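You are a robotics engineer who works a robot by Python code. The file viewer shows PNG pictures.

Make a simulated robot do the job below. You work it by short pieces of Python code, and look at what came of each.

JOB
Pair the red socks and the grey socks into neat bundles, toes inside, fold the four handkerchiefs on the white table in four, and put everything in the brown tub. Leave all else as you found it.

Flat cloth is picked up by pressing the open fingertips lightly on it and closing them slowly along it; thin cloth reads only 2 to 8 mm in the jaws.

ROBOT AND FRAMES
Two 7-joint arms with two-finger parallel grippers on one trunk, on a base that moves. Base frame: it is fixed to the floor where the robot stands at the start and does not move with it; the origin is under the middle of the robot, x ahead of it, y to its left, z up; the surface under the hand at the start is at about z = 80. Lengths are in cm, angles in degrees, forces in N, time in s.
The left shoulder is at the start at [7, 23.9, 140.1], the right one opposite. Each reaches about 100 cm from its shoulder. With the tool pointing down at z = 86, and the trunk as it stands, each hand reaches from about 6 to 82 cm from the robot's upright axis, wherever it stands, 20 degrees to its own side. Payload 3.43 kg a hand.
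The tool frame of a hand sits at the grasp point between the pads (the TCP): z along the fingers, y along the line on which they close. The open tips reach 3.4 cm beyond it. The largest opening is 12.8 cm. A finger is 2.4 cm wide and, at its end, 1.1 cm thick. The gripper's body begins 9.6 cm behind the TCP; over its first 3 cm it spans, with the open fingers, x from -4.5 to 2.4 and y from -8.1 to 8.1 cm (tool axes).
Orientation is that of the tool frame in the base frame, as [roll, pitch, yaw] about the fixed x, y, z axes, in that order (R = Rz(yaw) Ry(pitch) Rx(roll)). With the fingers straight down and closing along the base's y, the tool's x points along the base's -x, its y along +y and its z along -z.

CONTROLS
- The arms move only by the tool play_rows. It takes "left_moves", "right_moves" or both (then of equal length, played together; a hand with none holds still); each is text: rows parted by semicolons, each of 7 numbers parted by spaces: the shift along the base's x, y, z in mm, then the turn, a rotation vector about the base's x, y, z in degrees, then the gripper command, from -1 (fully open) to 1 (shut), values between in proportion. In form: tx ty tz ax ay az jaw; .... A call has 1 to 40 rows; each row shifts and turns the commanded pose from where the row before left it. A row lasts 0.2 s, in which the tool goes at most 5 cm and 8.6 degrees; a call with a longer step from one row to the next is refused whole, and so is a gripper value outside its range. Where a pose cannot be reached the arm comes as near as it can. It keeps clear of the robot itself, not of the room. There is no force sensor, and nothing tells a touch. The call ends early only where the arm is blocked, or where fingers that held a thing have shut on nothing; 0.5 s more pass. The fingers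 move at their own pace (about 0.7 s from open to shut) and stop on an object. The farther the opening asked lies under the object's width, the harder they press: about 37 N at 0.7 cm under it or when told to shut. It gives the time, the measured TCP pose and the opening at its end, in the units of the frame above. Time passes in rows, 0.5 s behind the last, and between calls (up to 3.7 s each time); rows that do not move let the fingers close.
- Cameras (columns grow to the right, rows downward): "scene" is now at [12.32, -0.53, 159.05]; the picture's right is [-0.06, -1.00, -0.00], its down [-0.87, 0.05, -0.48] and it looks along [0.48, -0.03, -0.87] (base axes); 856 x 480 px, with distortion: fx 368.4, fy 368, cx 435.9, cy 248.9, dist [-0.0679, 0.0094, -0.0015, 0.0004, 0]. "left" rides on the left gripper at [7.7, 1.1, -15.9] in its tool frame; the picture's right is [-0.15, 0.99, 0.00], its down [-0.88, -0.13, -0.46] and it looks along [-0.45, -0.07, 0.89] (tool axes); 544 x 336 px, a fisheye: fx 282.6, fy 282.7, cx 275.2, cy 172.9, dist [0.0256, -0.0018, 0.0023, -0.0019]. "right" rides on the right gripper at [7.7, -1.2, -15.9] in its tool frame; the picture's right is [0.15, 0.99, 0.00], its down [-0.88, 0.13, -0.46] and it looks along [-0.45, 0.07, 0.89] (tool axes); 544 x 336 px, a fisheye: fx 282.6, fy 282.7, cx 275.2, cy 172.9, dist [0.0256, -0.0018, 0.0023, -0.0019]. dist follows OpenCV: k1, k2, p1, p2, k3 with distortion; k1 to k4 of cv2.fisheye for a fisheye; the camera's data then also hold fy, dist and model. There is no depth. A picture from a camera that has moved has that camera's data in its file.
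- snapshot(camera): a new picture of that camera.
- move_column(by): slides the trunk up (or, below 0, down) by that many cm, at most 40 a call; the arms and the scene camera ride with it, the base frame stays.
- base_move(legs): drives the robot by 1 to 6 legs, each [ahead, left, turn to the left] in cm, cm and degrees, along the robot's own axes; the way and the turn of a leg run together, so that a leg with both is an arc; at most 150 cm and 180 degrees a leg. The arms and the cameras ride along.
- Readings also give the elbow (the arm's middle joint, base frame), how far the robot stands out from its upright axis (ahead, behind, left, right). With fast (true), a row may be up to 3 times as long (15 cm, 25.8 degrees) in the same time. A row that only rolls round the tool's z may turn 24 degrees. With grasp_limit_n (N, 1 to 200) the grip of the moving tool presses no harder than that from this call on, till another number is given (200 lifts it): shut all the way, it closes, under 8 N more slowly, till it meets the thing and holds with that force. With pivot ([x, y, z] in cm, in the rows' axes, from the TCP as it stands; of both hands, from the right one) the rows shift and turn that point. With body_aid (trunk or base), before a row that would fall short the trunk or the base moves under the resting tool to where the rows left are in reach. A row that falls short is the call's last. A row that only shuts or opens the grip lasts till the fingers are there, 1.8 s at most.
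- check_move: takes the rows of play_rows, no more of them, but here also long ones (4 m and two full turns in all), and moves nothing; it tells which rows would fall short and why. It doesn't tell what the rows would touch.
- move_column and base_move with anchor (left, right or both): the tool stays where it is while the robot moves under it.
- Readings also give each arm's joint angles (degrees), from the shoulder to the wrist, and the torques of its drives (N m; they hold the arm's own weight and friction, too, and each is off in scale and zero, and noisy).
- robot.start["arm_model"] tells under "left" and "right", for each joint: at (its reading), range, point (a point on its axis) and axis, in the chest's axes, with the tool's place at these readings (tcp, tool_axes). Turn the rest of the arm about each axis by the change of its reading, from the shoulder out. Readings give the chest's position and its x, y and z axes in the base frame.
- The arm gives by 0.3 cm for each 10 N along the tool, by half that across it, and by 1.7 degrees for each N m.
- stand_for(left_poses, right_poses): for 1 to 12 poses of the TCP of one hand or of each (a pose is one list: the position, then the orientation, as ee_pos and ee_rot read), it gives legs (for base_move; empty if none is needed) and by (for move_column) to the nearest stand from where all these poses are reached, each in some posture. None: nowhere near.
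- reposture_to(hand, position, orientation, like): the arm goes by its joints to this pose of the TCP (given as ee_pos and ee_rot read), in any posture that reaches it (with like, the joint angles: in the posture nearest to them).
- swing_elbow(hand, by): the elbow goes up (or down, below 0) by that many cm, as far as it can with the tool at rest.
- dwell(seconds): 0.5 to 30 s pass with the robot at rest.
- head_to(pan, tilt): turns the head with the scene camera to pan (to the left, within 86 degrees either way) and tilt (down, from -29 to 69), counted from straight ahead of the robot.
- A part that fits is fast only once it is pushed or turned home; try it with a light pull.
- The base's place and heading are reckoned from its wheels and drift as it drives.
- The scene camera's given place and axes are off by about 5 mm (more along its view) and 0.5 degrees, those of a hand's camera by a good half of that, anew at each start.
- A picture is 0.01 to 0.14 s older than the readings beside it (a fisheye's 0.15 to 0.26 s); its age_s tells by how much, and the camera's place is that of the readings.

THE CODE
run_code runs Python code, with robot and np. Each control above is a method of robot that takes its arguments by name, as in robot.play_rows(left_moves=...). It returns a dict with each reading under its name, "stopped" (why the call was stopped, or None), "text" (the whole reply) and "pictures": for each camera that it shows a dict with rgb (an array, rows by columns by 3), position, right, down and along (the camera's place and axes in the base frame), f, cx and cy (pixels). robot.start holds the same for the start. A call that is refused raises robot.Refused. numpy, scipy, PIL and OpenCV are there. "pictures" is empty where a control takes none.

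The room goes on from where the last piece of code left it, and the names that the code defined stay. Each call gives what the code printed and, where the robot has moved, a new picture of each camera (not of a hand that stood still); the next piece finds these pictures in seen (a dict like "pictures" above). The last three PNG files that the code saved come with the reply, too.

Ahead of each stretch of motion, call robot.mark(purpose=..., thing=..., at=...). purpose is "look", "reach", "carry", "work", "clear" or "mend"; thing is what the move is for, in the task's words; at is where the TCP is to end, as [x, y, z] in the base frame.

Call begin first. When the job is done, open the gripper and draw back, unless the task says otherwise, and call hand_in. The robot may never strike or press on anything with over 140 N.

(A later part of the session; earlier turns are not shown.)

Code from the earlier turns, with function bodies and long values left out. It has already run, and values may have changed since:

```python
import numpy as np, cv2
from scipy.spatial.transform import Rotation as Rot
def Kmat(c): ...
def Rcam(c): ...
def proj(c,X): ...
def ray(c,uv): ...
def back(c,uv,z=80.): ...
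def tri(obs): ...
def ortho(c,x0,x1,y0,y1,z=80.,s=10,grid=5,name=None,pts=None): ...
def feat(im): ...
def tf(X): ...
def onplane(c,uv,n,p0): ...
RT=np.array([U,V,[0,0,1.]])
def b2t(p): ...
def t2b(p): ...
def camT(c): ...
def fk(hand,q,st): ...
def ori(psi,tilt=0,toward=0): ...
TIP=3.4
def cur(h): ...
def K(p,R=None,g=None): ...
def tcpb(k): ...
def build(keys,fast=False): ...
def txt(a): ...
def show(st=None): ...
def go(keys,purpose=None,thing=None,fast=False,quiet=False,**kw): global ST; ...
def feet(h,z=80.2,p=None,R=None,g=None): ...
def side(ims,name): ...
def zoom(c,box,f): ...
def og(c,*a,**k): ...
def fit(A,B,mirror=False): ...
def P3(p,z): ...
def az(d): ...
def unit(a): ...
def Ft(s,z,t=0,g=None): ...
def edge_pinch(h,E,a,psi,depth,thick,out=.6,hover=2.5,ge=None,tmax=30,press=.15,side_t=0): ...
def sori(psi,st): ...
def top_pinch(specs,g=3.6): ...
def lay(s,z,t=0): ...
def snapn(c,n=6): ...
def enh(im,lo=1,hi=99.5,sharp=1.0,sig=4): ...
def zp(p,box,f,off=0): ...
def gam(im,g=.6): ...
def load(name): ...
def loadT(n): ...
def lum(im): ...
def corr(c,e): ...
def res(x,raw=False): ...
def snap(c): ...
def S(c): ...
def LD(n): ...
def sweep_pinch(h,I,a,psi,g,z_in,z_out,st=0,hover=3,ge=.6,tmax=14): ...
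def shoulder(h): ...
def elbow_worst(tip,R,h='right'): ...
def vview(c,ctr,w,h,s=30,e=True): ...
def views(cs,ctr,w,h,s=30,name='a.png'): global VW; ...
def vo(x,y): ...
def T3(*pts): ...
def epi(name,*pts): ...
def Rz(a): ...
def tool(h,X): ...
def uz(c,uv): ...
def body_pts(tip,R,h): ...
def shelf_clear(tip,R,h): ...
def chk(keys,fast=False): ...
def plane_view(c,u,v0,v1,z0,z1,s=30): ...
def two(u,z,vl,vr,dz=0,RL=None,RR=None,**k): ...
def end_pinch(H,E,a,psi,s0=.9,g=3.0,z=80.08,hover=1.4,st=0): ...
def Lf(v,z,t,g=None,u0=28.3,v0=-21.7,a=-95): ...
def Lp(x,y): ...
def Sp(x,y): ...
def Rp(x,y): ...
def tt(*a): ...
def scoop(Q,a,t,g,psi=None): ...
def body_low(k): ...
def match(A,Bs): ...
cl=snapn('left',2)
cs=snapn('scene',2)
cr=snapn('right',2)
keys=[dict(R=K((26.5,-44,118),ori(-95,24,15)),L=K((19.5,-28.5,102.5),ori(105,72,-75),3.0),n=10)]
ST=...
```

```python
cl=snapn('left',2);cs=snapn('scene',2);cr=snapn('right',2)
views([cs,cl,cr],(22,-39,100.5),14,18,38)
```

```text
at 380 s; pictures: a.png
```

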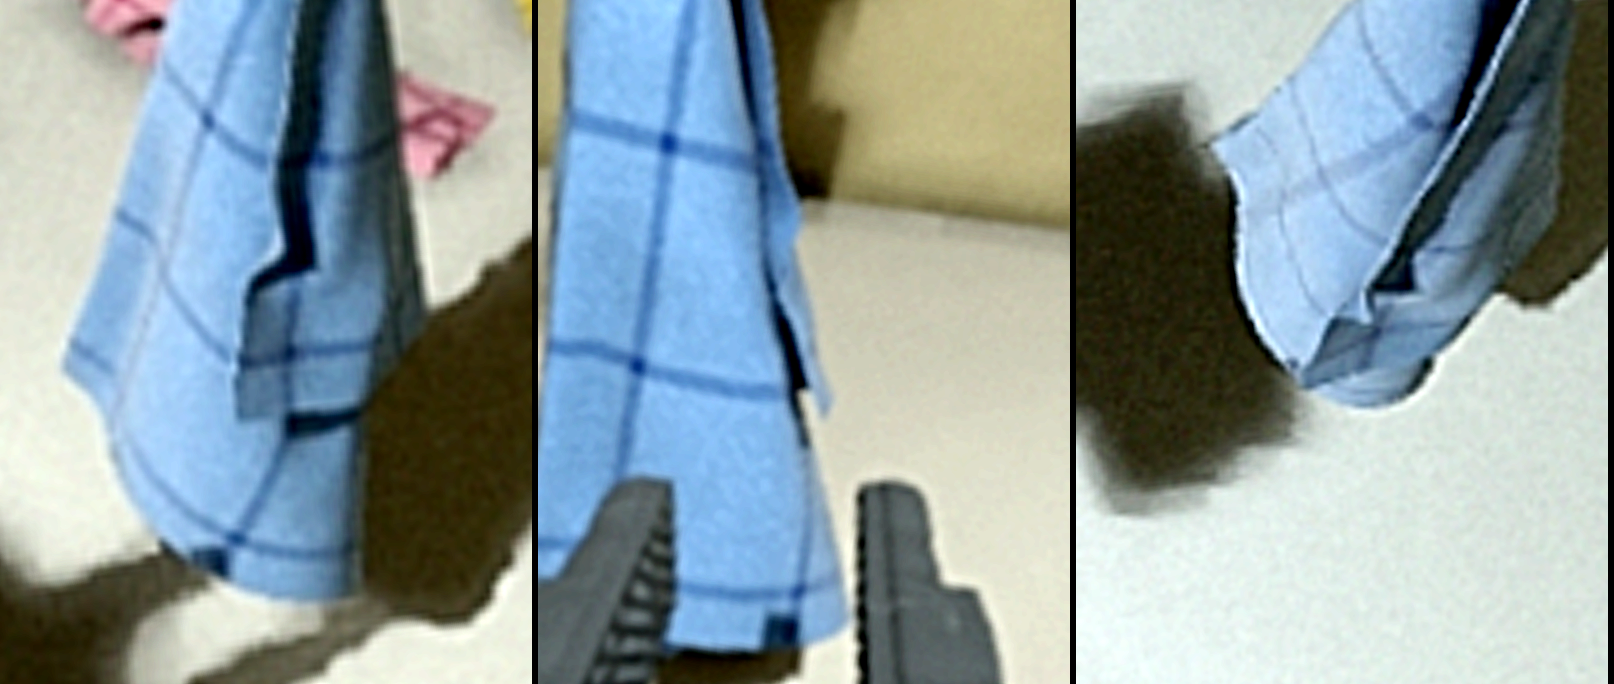

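```python
B=T3((238,419),(827,415),(1303,388))
T3((290,353),(1372,342))
T3((246,283),(1331,320))
T3((283,250),(798,215),(1367,310))
T3((160,268),(637,367),(1282,205))
T3((208,120),(667,145))
T3((252,545),(808,592))
T3((65,372),(1208,143))
```

```text
[ 21.  -37.8  99.1] [0.4, 0.5, 0.1]
[ 22.  -39.8  99.7] [0.3, 0.4]
[ 22.4 -38.7 102.5] [0.5, 0.7]
[ 22.3 -39.6 103.7] [1.1, 1.3, 0.7]
[ 26.1 -37.6  99.8] [0.6, 0.9, 1.6]
[ 25.4 -38.8 105.6] [0.3, 0.6]
[ 21.7 -38.4  92.4] [0.1, 0.1]
[ 29.6 -35.4  92.8] [0.4, 0.6]
at 380 s; pictures: none, as the robot has not moved
```

```python
a=-74;d3=np.r_[unit(a),0];n3=np.r_[unit(a+90),0]
G=np.array([21.95,-39.8,100.25]);R=ori(a+180,72,a)
keys=[dict(L=K(G-d3*3.5-n3*.55+[0,0,.5],R,2.6)),dict(L=K(G-n3*.45),v=1.2),dict(L=K(G,None,0),n=3),dict(n=1)]
if chk(keys): go(keys,'reach','blue handkerchief')
cl=snapn('left',1);cs=snapn('scene',1);cr=snapn('right',1)
views([cs,cl,cr],(22,-39,100.5),14,18,38)
```

```text
10 rows: every row is in reach
left err [ 0.03  0.06 -0.05] 0.3
left tip [ 21.98 -39.74 100.2 ] fingers [ 0.26 -0.92 -0.31] open 0.16 elbow [-5.  0. 86.] q [13, 4, -20, 128, 46, -73, 157] tq [13.75, -2.63, 1.2, 6.93]
right tip [ 26.47 -44.17 117.95] fingers [ 0.4   0.1  -0.91] open 0.16 elbow [  4. -75. 128.] q [89, 35, -61, 118, 82, -102, 162] tq [22.97, -1.42, 8.39, -1.39]
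t 382.9 chest z 126.62 stopped: None
at 383 s; pictures: scene, left, a.png
```

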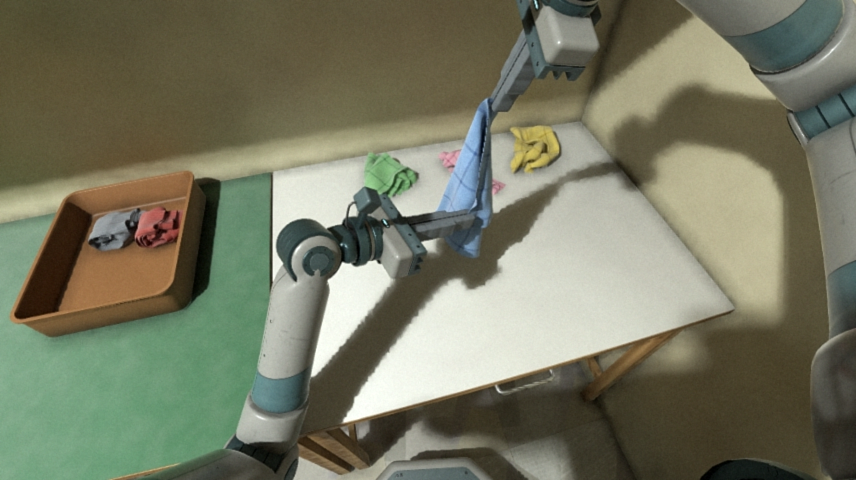

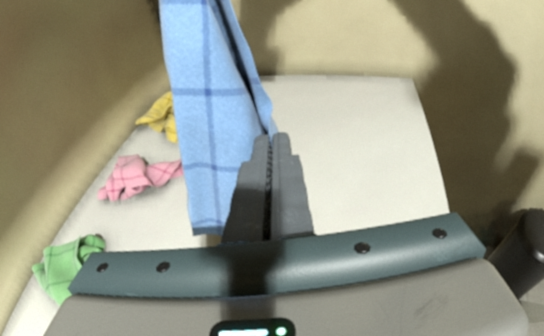

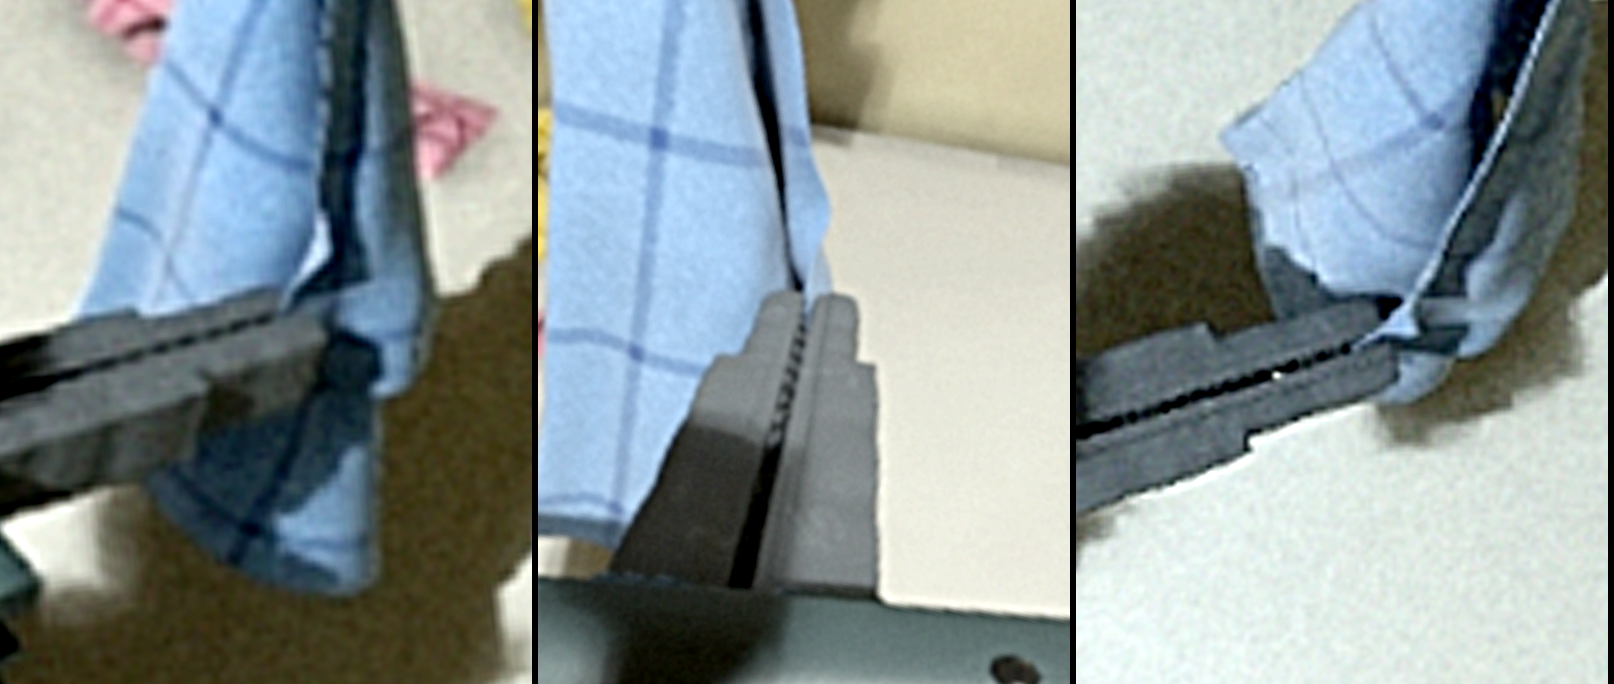

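```python
print([k for k in ST.keys()])
from scipy.optimize import least_squares
AM=robot.start['arm_model']
def fk(h,q):
    m=AM[h];Rr=np.eye(3);t=np.zeros(3);pts=[]
    for i in range(7):
        pts.append(Rr@np.array(m['point'][i])+t)
        Ri=Rot.from_rotvec(np.radians(q[i]-m['at'][i])*np.array(m['axis'][i])/np.linalg.norm(m['axis'][i])).as_matrix();p=np.array(m['point'][i])
        t=Rr@(p-Ri@p)+t;Rr=Rr@Ri
    C=np.array(ST['chest axes']);c0=np.array(ST['chest position'])
    tcp=b2t((Rr@np.array(m['tcp'])+t)@C+c0);Rt=RT@C.T@Rr@np.array(m['tool_axes']).T
    return tcp+Rt[:,2]*TIP,Rt,b2t(pts[3]@C+c0)
qk=[k for k in ST if 'joint' in k];print(qk)
```

```text
['stopped', 'text', 't', 'left_ee_pos', 'left_ee_rot', 'left_opening', 'left_joint angles', 'left_joint torques', 'left_elbow', 'right_ee_pos', 'right_ee_rot', 'right_opening', 'right_joint angles', 'right_joint torques', 'right_elbow', "left joints allow a turn about the tool's z of", 'trunk travel left (down, up)', 'robot x, y, heading', 'stands out', 'chest position', 'chest axes', 'head pan, tilt', 'pictures']
['left_joint angles', 'left_joint torques', 'right_joint angles', 'right_joint torques', "left joints allow a turn about the tool's z of"]
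at 383 s; pictures: none, as the robot has not moved
```

```python
for h in('left','right'):
    p,R,e=fk(h,ST[h+'_joint angles']);p0,R0_=cur(h)
    print(np.round(p-p0,2),np.round(np.degrees(Rot.from_matrix(R@R0_.T).magnitude()),2),np.round(e,1),np.round(b2t(np.array(ST[h+'_elbow'])),1))
def postures(h,p,R,q0=None,n=14,seed=0):
    "feasible solutions over the elbow's swing: list of (elbow, q)"
    rg=np.array(AM[h]['range']);rs=np.random.RandomState(seed);out=[]
    q0=np.array(ST[h+'_joint angles'] if q0 is None else q0,float)
    for ze in np.arange(86,140,4.):
        def f(q):
            a,b,e=fk(h,q);return np.r_[a-p,np.degrees(Rot.from_matrix(b@R.T).as_rotvec())*.5,(e[2]-ze)*.3]
        r=least_squares(f,np.clip(q0,rg[:,0]+1,rg[:,1]-1),bounds=(rg[:,0],rg[:,1]),max_nfev=40)
        if np.linalg.norm(r.fun)<.15: out.append((fk(h,r.x)[2],r.x));q0=r.x
    return out
def pp(h,p,R,**k):
    o=postures(h,np.array(p,float),R,**k);print(h,p)
    for e,q in o[:1]+o[len(o)//2:len(o)//2+1]+o[-1:]: print('   ',np.round(e),np.round(q).astype(int).tolist())
pp('left',*cur('left'))
pp('left',(22,-34,106),ori(95,50,-85))
pp('left',(20,-30,110),ori(90,35,-90))
pp('left',(40,-30,84),ori(90,40,-45))
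pp('left',(15,-30,84),ori(90,35,-90))
pp('right',(20,-52,110),ori(-90,35,90))
pp('right',(40,-52,84),ori(-90,40,45))
pp('right',(15,-52,84),ori(-90,35,90))
```

```text
[-0.4   0.16  0.26] 0.2 [-5.   0.4 85.7] [-4.9  0.4 85.7]
[-0.46  0.21  0.23] 0.24 [  3.8 -74.8 127.7] [  3.8 -74.8 127.7]
left [ 21.9813691  -39.74101528 100.2006423 ]
    [-4.  2. 86.] [14, 6, -22, 127, 47, -70, 158]
    [ 24.   9. 130.] [98, 25, -136, 127, 143, 43, 127]
    [ 24.   5. 134.] [104, 19, -145, 127, 138, 49, 138]
left (22, -34, 106)
    [10. -0. 94.] [36, 7, -18, 127, 60, -107, 169]
    [10. -0. 94.] [36, 7, -18, 127, 60, -107, 169]
    [10. -0. 94.] [36, 7, -18, 127, 60, -107, 169]
left (20, -30, 110)
left (40, -30, 84)
    [ 5.  2. 90.] [27, 9, -25, 101, 23, -81, 133]
    [13. 12. 98.] [41, 26, -53, 101, 33, -68, 158]
    [ 15.  14. 102.] [48, 30, -65, 101, 36, -63, 166]
left (15, -30, 84)
    [-4.  5. 86.] [13, 10, -24, 125, 43, -103, 148]
    [ 2. 12. 90.] [21, 22, -39, 125, 50, -90, 161]
    [ 6. 16. 94.] [29, 29, -50, 125, 53, -81, 169]
right (20, -52, 110)
    [ -4. -77. 110.] [56, 39, -25, 104, 100, -111, 137]
    [ -9. -84. 126.] [87, 57, -77, 104, 119, -80, 126]
    [-10. -83. 138.] [118, 54, -121, 104, 137, -62, 111]
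right (40, -52, 84)
    [ -4. -61.  94.] [34, 14, -9, 82, 48, -86, 90]
    [ -3. -77. 110.] [59, 41, -73, 82, 84, -46, 110]
    [  4. -75. 126.] [92, 35, -133, 82, 141, -14, 84]
right (15, -52, 84)
    [-16. -71.  94.] [21, 33, -14, 105, 76, -105, 113]
    [-13. -84. 114.] [58, 59, -79, 105, 102, -61, 114]
    [ -4. -81. 130.] [101, 48, -143, 105, 139, -31, 90]
at 383 s; pictures: none, as the robot has not moved
```

```python
RL=ori(68,38,-48);RR=ori(-75,36,48)
pp('left',(26,-35,105),ori(88,56,-62))
pp('left',(33,-30,109),RL)
pp('left',(24,-30,95),RL)
pp('left',(12,-30,83),ori(68,42,-35))
pp('right',(33,-49,109),RR)
pp('right',(12,-49,83),ori(-75,42,35))
keys=[dict(L=K((26,-35,105),ori(88,56,-62)),R=K((29,-47.5,115),ori(-86,30,30)),v=2.5),dict(L=K((33,-30,109),RL),R=K((33,-48.6,109),RR),v=2.5)]
print(chk(keys))
```

```text
left (26, -35, 105)
    [ 3. -6. 90.] [27, -2, -17, 132, 32, -103, 142]
    [10.  5. 94.] [35, 15, -32, 132, 39, -90, 162]
    [13. 10. 98.] [41, 23, -41, 132, 41, -82, 171]
left (33, -30, 109)
    [ 17.   1. 102.] [51, 10, -28, 121, 41, -115, 136]
    [ 22.  14. 118.] [75, 32, -64, 121, 60, -85, 161]
    [ 22.  16. 130.] [95, 36, -91, 121, 65, -66, 171]
left (24, -30, 95)
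    [ 5.  2. 90.] [27, 9, -32, 133, 24, -109, 131]
    [13. 11. 98.] [42, 24, -52, 133, 34, -97, 153]
    [ 18.  14. 106.] [56, 31, -69, 133, 38, -87, 167]
left (12, -30, 83)
    [-6.  9. 86.] [11, 17, -60, 137, -9, -95, 142]
    [ 2. 11. 90.] [25, 23, -75, 137, -5, -97, 159]
    [ 8. 11. 94.] [36, 24, -87, 137, -2, -98, 172]
right (33, -49, 109)
    [  1. -70. 106.] [54, 26, -21, 105, 68, -106, 111]
    [ -4. -81. 122.] [79, 48, -68, 105, 89, -70, 118]
    [ -5. -80. 138.] [114, 47, -118, 105, 110, -41, 112]
right (12, -49, 83)
    [-32. -59.  86.] [-7, 18, 3, 134, 45, -89, 83]
    [-29. -81. 102.] [7, 57, -36, 134, 42, -54, 120]
    [-17. -86. 118.] [69, 66, -114, 134, 14, -36, 166]
left shelf clearance 7.9
right shelf clearance 4.6
right elbow at worst v [-80.4, -81.3]
8 rows: every row is in reach
True
at 383 s; pictures: scene
```

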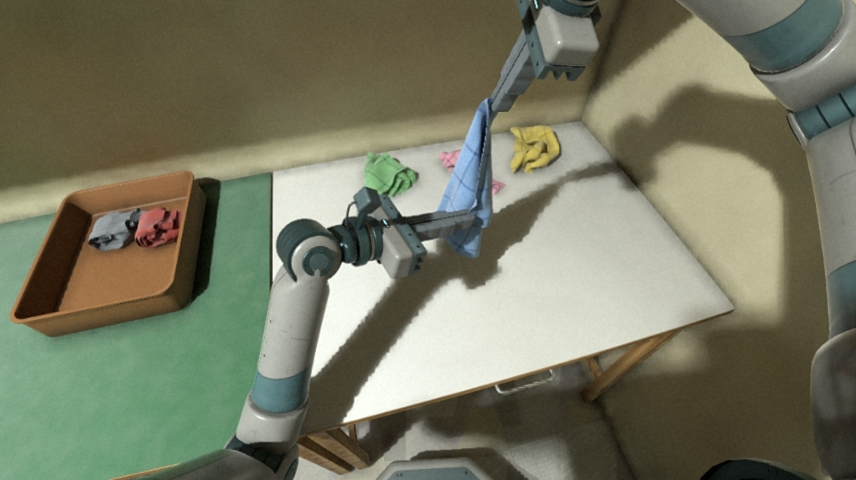

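```python
RL=ori(62,38,-48);RR=ori(-75,36,48)
keys=[dict(L=K((27,-33,106),ori(84,56,-62)),R=K((30,-45.5,115.5),ori(-86,32,30)),v=2.5),dict(L=K((36,-25,110),RL),R=K((36,-43.7,110),RR),v=2.5)]
if chk(keys):
    go(keys,'work','blue handkerchief')
    ST=robot.dwell(seconds=1.0)
```

```text
left shelf clearance 5.4
right shelf clearance 4.4
right elbow at worst v [-79.5, -78.0]
11 rows: every row is in reach
left err [ 0.03 -0.08 -0.04] 0.1
right err [-0.03  0.18  0.07] 0.3
left tip [ 36.03 -25.08 109.96] fingers [ 0.41 -0.46 -0.79] open 0.16 elbow [ 20.  12. 108.] q [59, 27, -37, 120, 56, -102, 137] tq [24.42, 1.34, 6.17, 1.59]
right tip [ 35.97 -43.52 110.07] fingers [ 0.39  0.44 -0.81] open 0.16 elbow [  2. -76. 119.] q [74, 37, -57, 102, 82, -79, 123] tq [25.38, 0.09, 9.03, 1.27]
t 386.7 chest z 126.58 stopped: None
at 388 s; pictures: scene, right, left
```

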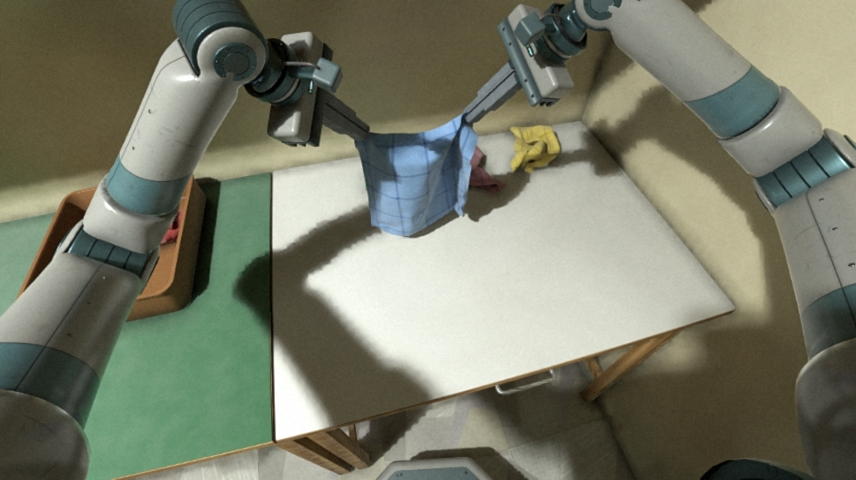

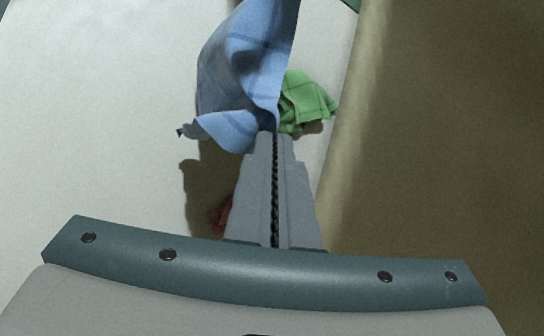

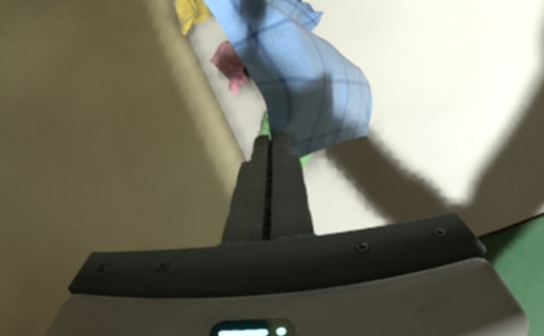

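```python
cl=snapn('left',2);cs=snapn('scene',2);cr=snapn('right',2)
views([cs,cl,cr],(35,-36,98),30,36,18)
side([enh(zoom(cs,(335,90,500,250),6))],'b.png')
```

```text
at 388 s; pictures: a.png, b.png
```

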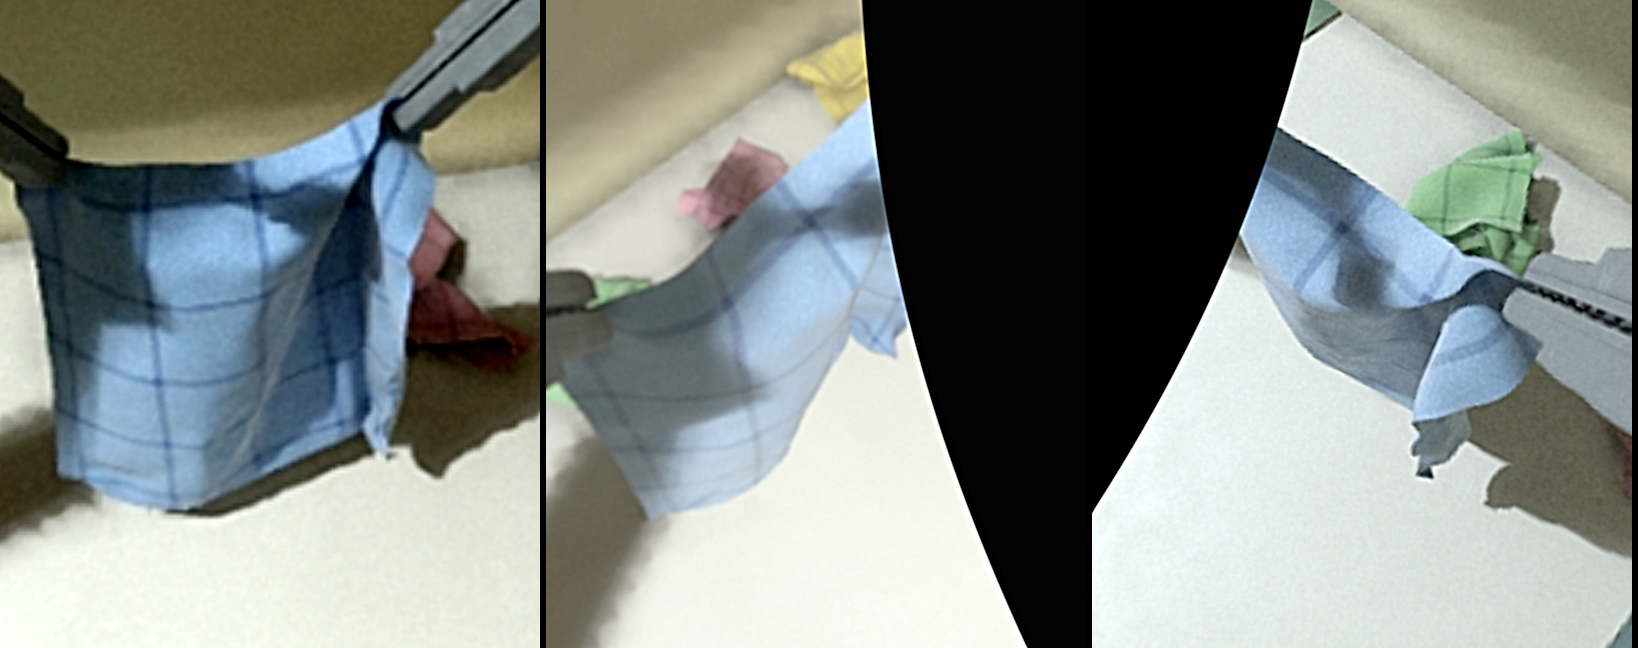

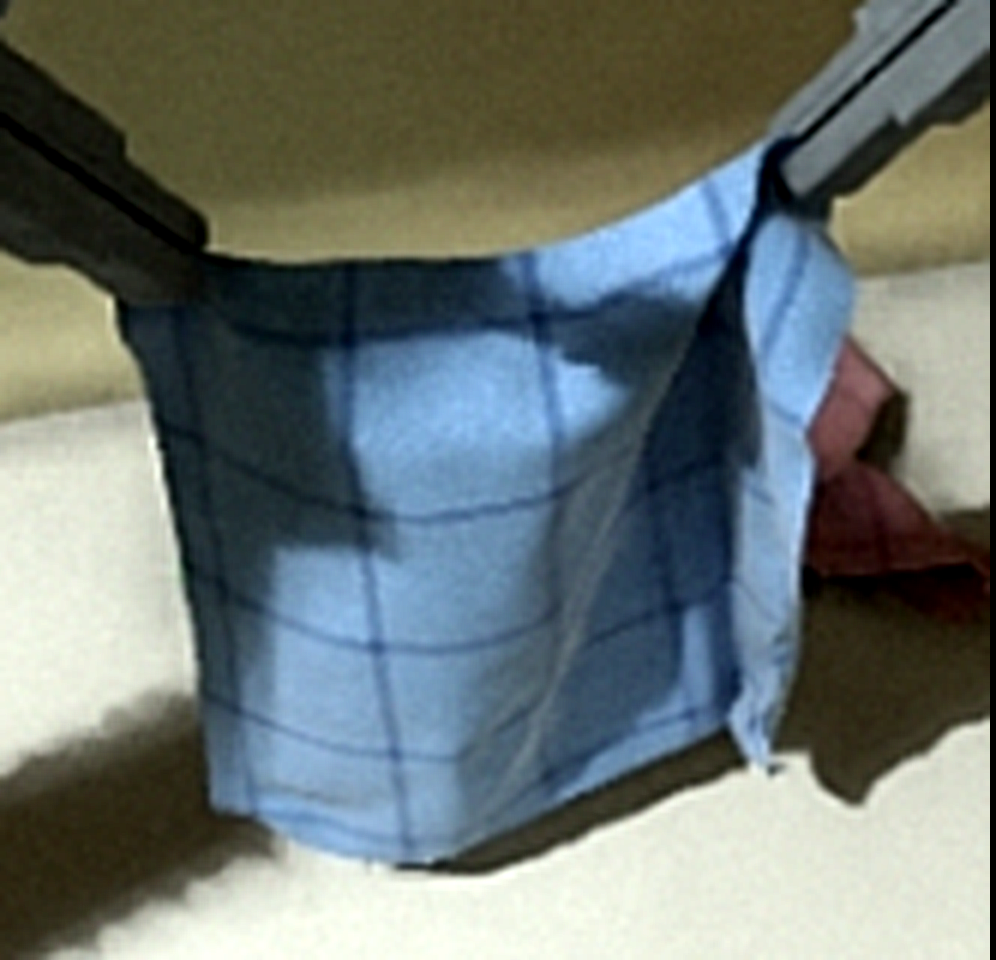

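```python
def two(u,v,z,RL,RR,w=18.9,**k): return dict(L=K((u,v,z),RL),R=K((u,v-w,z),RR),**k)
keys=[two(22,-31,110,ori(60,33,-62),ori(-75,32,62),v=3),two(11,-34,109.3,ori(55,30,-80),ori(-75,30,80),v=2.2),two(10.5,-33,107.5,ori(55,30,-80),ori(-75,30,80),n=4),
      two(14,-29.5,104,ori(55,30,-80),ori(-75,30,80),v=1.8),two(24,-26,96.5,ori(58,32,-78),ori(-78,32,78),v=2.5),two(34,-24,88,ori(62,34,-78),ori(-80,34,76),v=2.5),two(40,-23,84,ori(62,34,-80),ori(-80,34,76),v=2)]
for k in keys[1::2]+keys[-1:]: pp('left',*k['L'][:2])
print(chk(keys))
```

```text
Traceback (most recent call last):
  File "code126", line 2, in <module>
    keys=[two(22,-31,110,ori(60,33,-62),ori(-75,32,62),v=3),two(11,-34,109.3,ori(55,30,-80),ori(-75,30,80),v=2.2),two(10.5,-33,107.5,ori(55,30,-80),ori(-75,30,80),n=4),
          ~~~^^^^^^^^^^^^^^^^^^^^^^^^^^^^^^^^^^^^^^^^^^^^^^
TypeError: two() got multiple values for argument 'v'
at 388 s; pictures: none, as the robot has not moved
```

```python
def two(u_,v_,z_,RL,RR,w=18.9,**k): return dict(L=K((u_,v_,z_),RL),R=K((u_,v_-w,z_),RR),**k)
keys=[two(22,-31,110,ori(60,33,-62),ori(-75,32,62),v=3),two(11,-34,109.3,ori(55,30,-80),ori(-75,30,80),v=2.2),two(10.5,-33,107.5,ori(55,30,-80),ori(-75,30,80),n=4),
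      two(14,-29.5,104,ori(55,30,-80),ori(-75,30,80),v=1.8),two(24,-26,96.5,ori(58,32,-78),ori(-78,32,78),v=2.5),two(34,-24,88,ori(62,34,-78),ori(-80,34,76),v=2.5),two(40,-23,84,ori(62,34,-80),ori(-80,34,76),v=2)]
for k in keys[1::2]+keys[-1:]: pp('left',*k['L'][:2])
print(chk(keys))
```

```text
left [ 11.  -34.  109.3]
    [ 22.   1. 110.] [64, 13, -49, 137, 73, -109, 172]
    [ 22.   1. 110.] [64, 13, -49, 137, 73, -109, 172]
    [ 22.   1. 110.] [64, 13, -49, 137, 73, -109, 172]
left [ 14.  -29.5 104. ]
    [ 17.   5. 102.] [50, 18, -41, 138, 68, -113, 158]
    [ 22.  13. 114.] [69, 31, -63, 138, 72, -88, 167]
    [ 23.  15. 122.] [82, 35, -79, 138, 73, -75, 171]
left [ 34. -24.  88.]
    [ 4. -3. 90.] [28, 0, -1, 105, 34, -113, 93]
    [ 21.  19. 126.] [92, 40, -119, 105, 84, -29, 140]
    [ 23.  14. 134.] [105, 31, -141, 105, 92, -11, 141]
left [ 40. -23.  84.]
    [10.  7. 94.] [34, 16, -18, 89, 51, -92, 100]
    [ 19.  19. 114.] [69, 40, -88, 89, 87, -47, 118]
    [ 24.  12. 130.] [99, 29, -141, 89, 141, -15, 90]
left shelf clearance 6.5
right shelf clearance 5.7
right elbow at worst v [-84.6, -87.2, -87.2, -85.6, -81.3, -75.0, -69.4]
36 rows: every row is in reach
True
at 388 s; pictures: scene
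```

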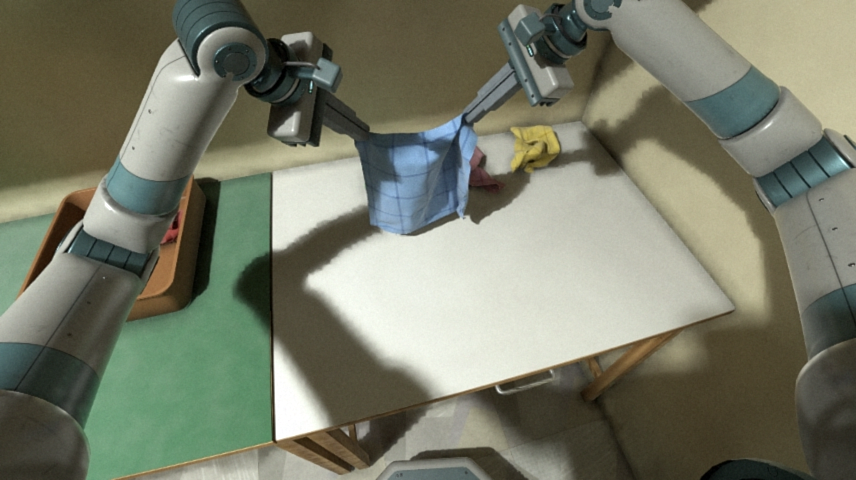

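```python
keys=[two(23,-29,110,ori(58,33,-64),ori(-75,28,62),v=3),two(13,-32,109.3,ori(50,28,-84),ori(-75,22,84),v=2.2),two(12.5,-31,107.5,ori(50,28,-84),ori(-75,22,84),n=4),
      two(16,-27.5,104,ori(52,30,-82),ori(-75,24,82),v=1.8),two(25,-24.5,96.5,ori(58,32,-78),ori(-78,30,78),v=2.5),two(34.5,-22.5,88.5,ori(62,34,-78),ori(-80,34,76),v=2.5),two(40,-21.5,84.5,ori(62,34,-80),ori(-80,34,76),v=2)]
if chk(keys): go(keys,'work','blue handkerchief')
cl=snapn('left',2);cs=snapn('scene',2);cr=snapn('right',2)
side([og(cs,5,50,-55,-12,s=16),og(cr,5,50,-55,-12,s=16)],'a.png')
views([cs,cl,cr],(36,-42,82),20,20,27,name='b.png')
```

```text
left shelf clearance 6.3
right shelf clearance 5.2
right elbow at worst v [-82.9, -85.1, -85.0, -83.2, -79.9, -74.2, -68.9]
32 rows: every row is in reach
left err [ 0.05  0.04 -0.01] 0.4
right err [ 0.01 -0.07 -0.06] 0.6
left tip [ 40.05 -21.46  84.49] fingers [ 0.1  -0.55 -0.83] open 0.16 elbow [ 14.  18. 103.] q [46, 35, -48, 91, 71, -71, 111] tq [23.22, 6.24, 7.34, 4.96]
right tip [ 40.01 -40.47  84.44] fingers [ 0.13  0.54 -0.83] open 0.16 elbow [  5. -67. 108.] q [60, 24, -64, 69, 87, -70, 102] tq [27.89, 0.42, 8.09, 4.08]
t 396.0 chest z 126.67 stopped: None
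at 396 s; pictures: scene, right, left, a.png, b.png
```

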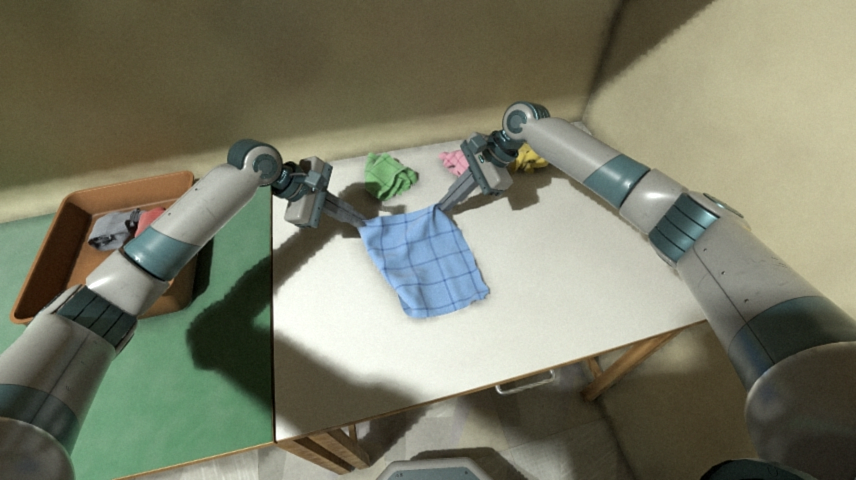

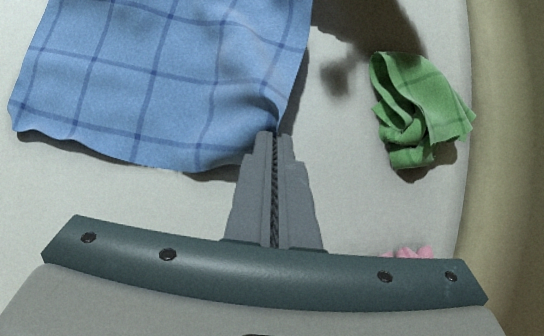

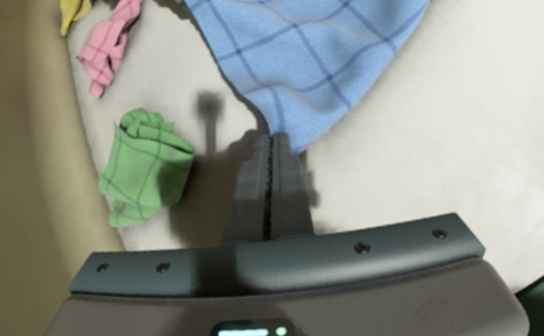

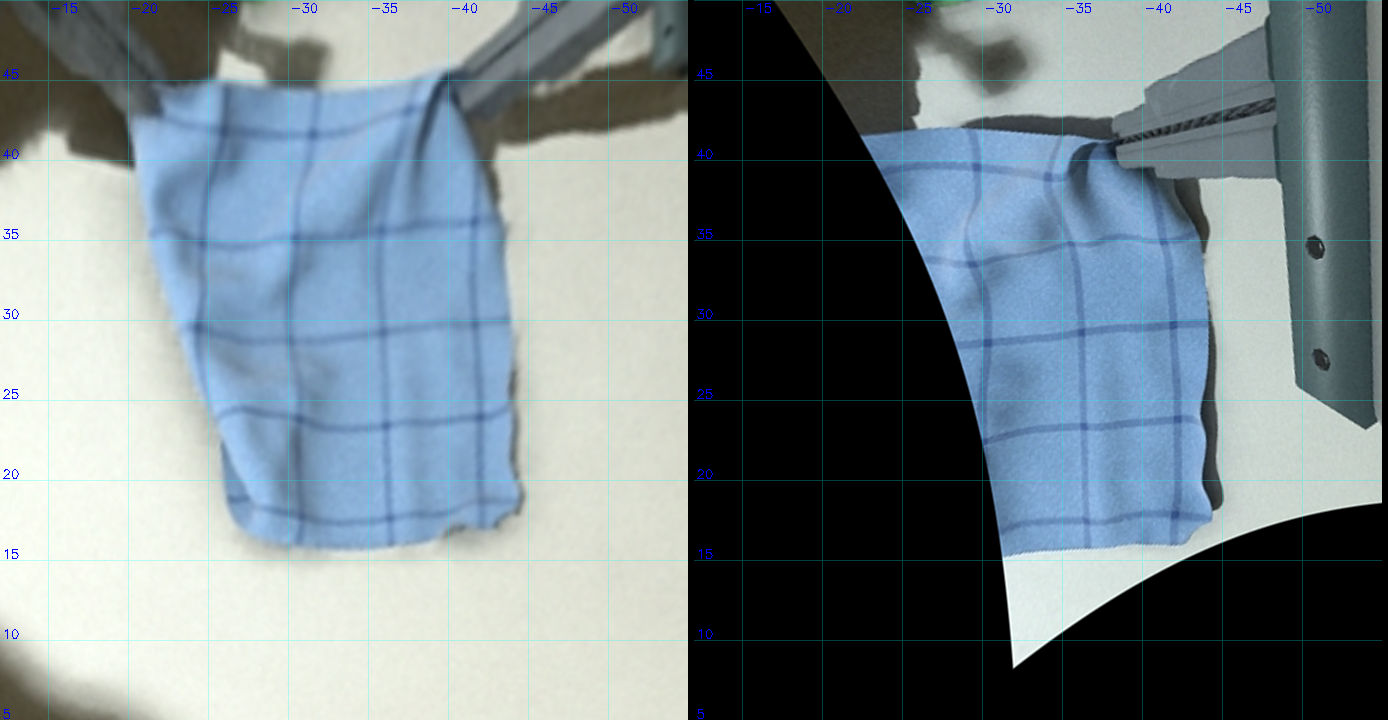

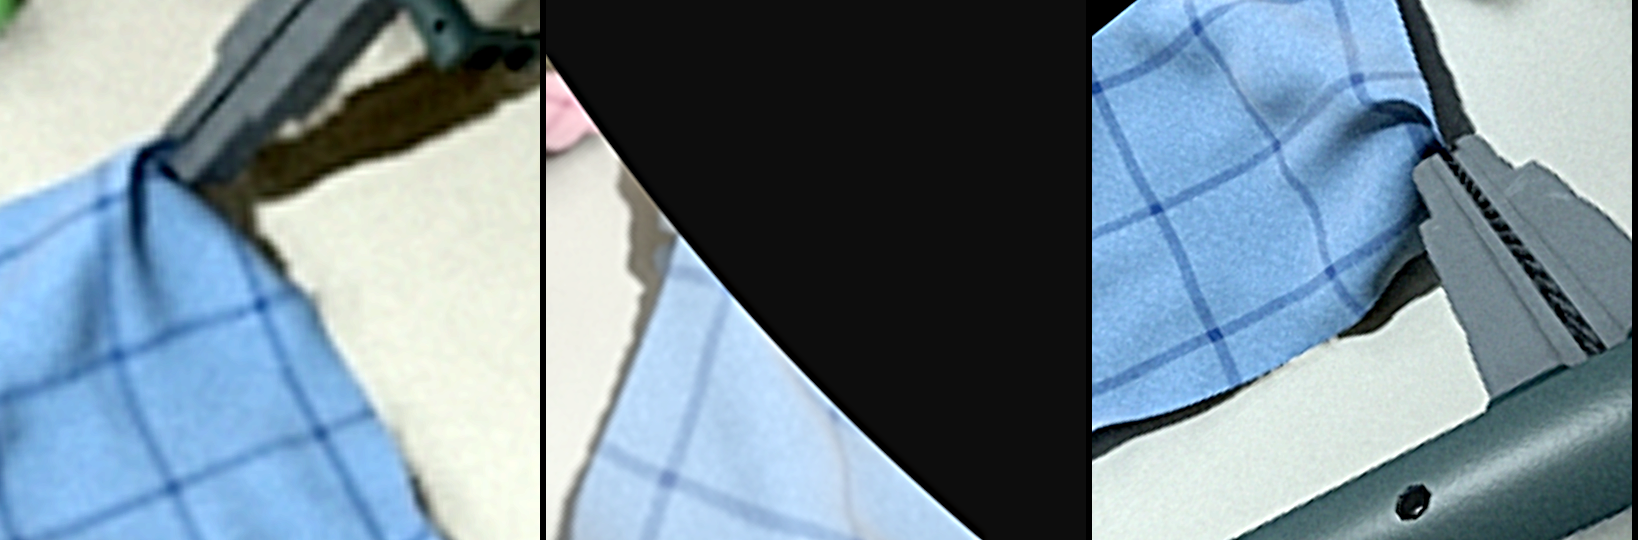

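```python
def tw(pl,pr,RL,RR,**k): return dict(L=K(pl,RL),R=K(pr,RR),**k)
keys=[tw((33,-20.5,93.5),(33,-39.5,92.5),ori(60,33,-80),ori(-80,32,76),v=3),tw((23,-19.5,103),(24,-38.5,100.5),ori(54,30,-74),ori(-78,28,78),v=3),tw((14.5,-19,108.5),(17.5,-37.4,104.5),ori(46,28,-84),ori(-72,24,80),v=2)]
pp('left',*keys[-1]['L'][:2])
if chk(keys):
    go(keys,'mend','blue handkerchief')
    ST=robot.dwell(seconds=.6)
cl=snapn('left',1);cs=snapn('scene',1);cr=snapn('right',1)
views([cs,cl,cr],(16,-30,92),34,36,16)
```

```text
left [ 14.5 -19.  108.5]
    [ 18.  14. 106.] [53, 29, -27, 142, 88, -114, 149]
    [ 18.  25. 122.] [78, 49, -63, 142, 90, -81, 149]
    [ 15.  27. 138.] [115, 51, -108, 142, 92, -52, 149]
right elbow at worst v [-74.4, -77.7, -78.3]
15 rows: every row is in reach
left err [-0.03 -0.01  0.01] 0.1
right err [-0.01  0.1   0.02] 0.5
left tip [ 14.47 -19.01 108.51] fingers [ 0.05 -0.47 -0.88] open 0.16 elbow [ 18.  21. 114.] q [63, 42, -43, 143, 90, -96, 150] tq [18.25, 3.03, 5.56, -0.69]
right tip [ 17.49 -37.3  104.52] fingers [ 0.07  0.41 -0.91] open 0.16 elbow [  1. -76. 117.] q [72, 39, -62, 124, 91, -87, 142] tq [22.22, 0.22, 8.08, 0.72]
t 400.1 chest z 126.69 stopped: None
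at 401 s; pictures: scene, right, left, a.png
```

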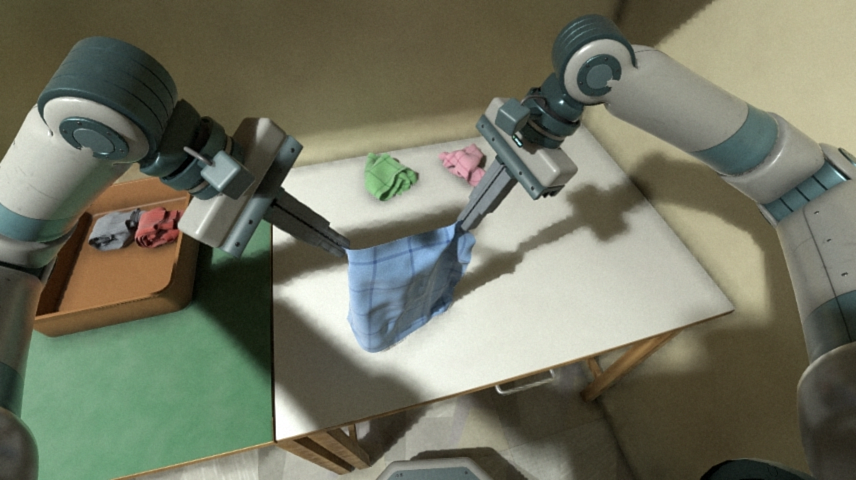

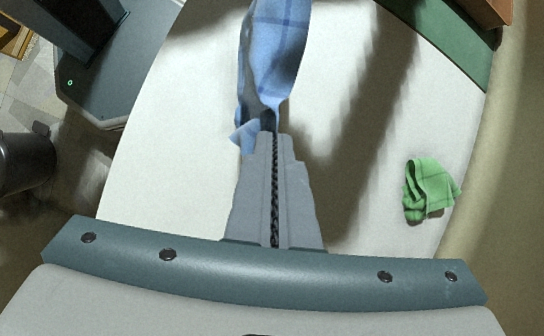

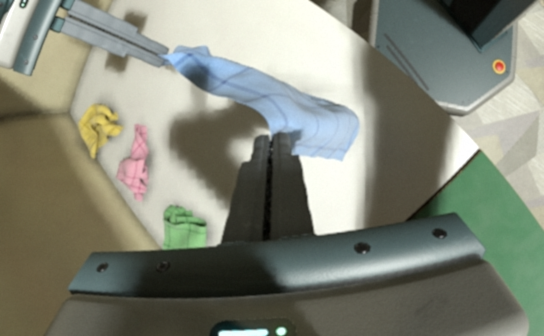

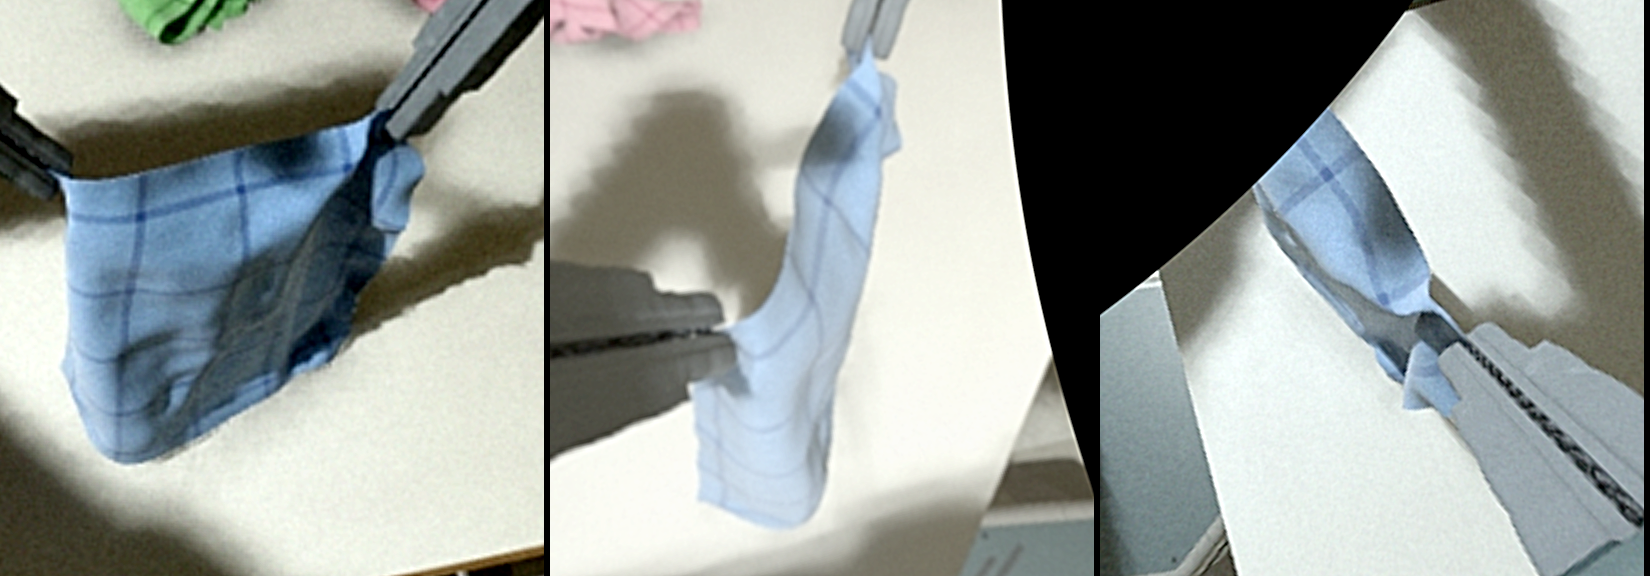

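```python
cl=snapn('left',2);cs=snapn('scene',2);cr=snapn('right',2)
views([cs,cl],(14,-25,84),22,16,36)
T3_=T3
```

```text
at 401 s; pictures: a.png
```

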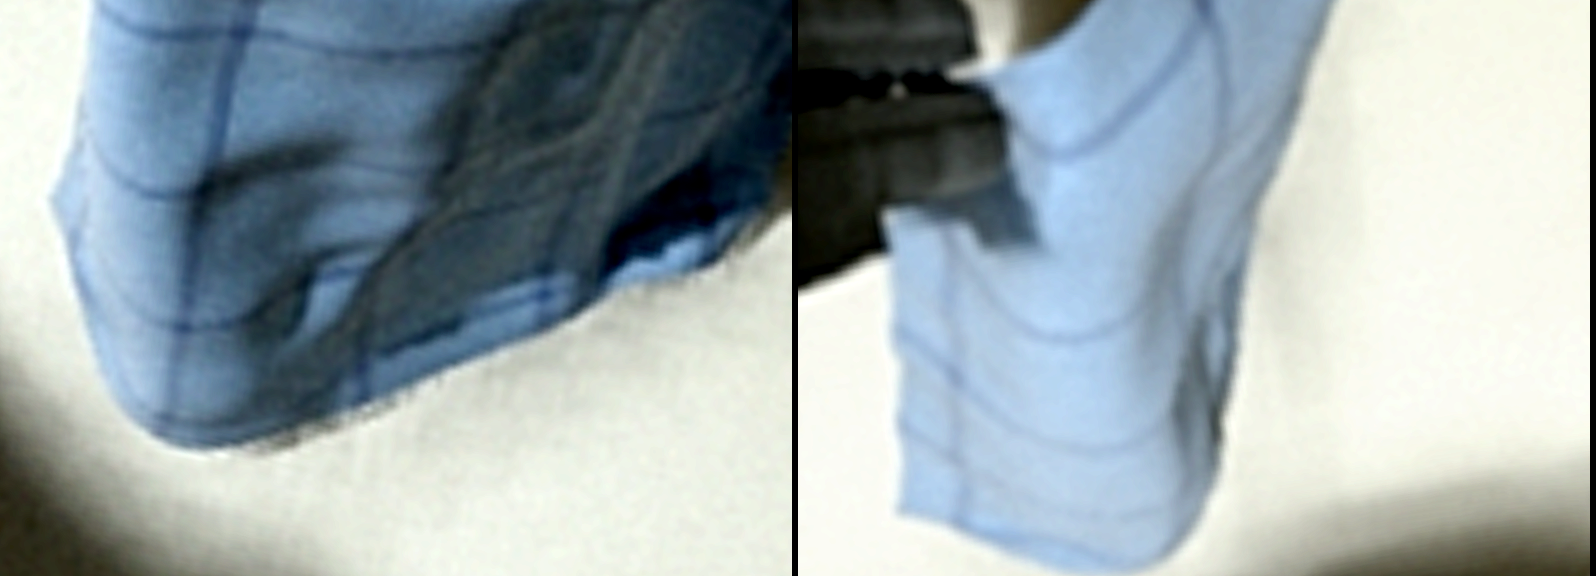

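```python
T3((50,203),(898,513))
T3((178,322),(1180,400))
for q in [(175,447),(362,400),(545,322),(720,268)]:
    c,px=vo(*q);print(np.round(back(c,px,80.3),1) if True else 0)
```

```text
[ 17.4 -15.4  83.7] [0.5, 0.6]
[ 11.3 -20.2  89.7] [6.6, 7.9]
[[ 11.1 -18.5  80.3]]
[[ 12.3 -23.9  80.3]]
[[ 14.5 -29.4  80.3]]
[[ 16.  -34.7  80.3]]
at 401 s; pictures: none, as the robot has not moved
```

```python
keys=[tw((19,-18.5,106.3),(20.5,-37.3,105.3),ori(50,29,-82),ori(-74,25,80),v=1.8),tw((25.5,-18,104.3),(25.8,-36.9,104),ori(54,30,-80),ori(-76,28,78),v=1.8),
      tw((33,-17.5,98),(33,-36.4,98),ori(58,32,-76),ori(-78,31,74),v=2.3),tw((38,-17.5,92),(38,-36.4,92),ori(60,33,-76),ori(-80,33,72),v=2.3)]
if chk(keys): go(keys,'work','blue handkerchief')
cl=snapn('left',2);cs=snapn('scene',2);cr=snapn('right',2)
side([og(cs,5,55,-52,-8,s=16),og(cr,5,55,-52,-8,s=16)],'a.png')
views([cs,cl,cr],(36,-38,88),20,20,27,name='b.png')
```

```text
right elbow at worst v [-77.4, -76.1, -73.3, -70.4]
16 rows: every row is in reach
left err [-0.    0.05 -0.04] 0.3
right err [ 0.02 -0.04 -0.06] 0.4
left tip [ 38.   -17.45  91.96] fingers [ 0.13 -0.53 -0.84] open 0.16 elbow [ 13.  22. 106.] q [48, 42, -45, 103, 73, -77, 116] tq [21.94, 7.14, 8.69, 4.55]
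right tip [ 38.02 -36.44  91.94] fingers [ 0.17  0.51 -0.84] open 0.16 elbow [  5. -69. 111.] q [64, 26, -64, 83, 83, -72, 117] tq [27.16, -0.16, 8.92, 3.25]
t 405.7 chest z 126.67 stopped: None
at 406 s; pictures: scene, right, left, a.png, b.png
```

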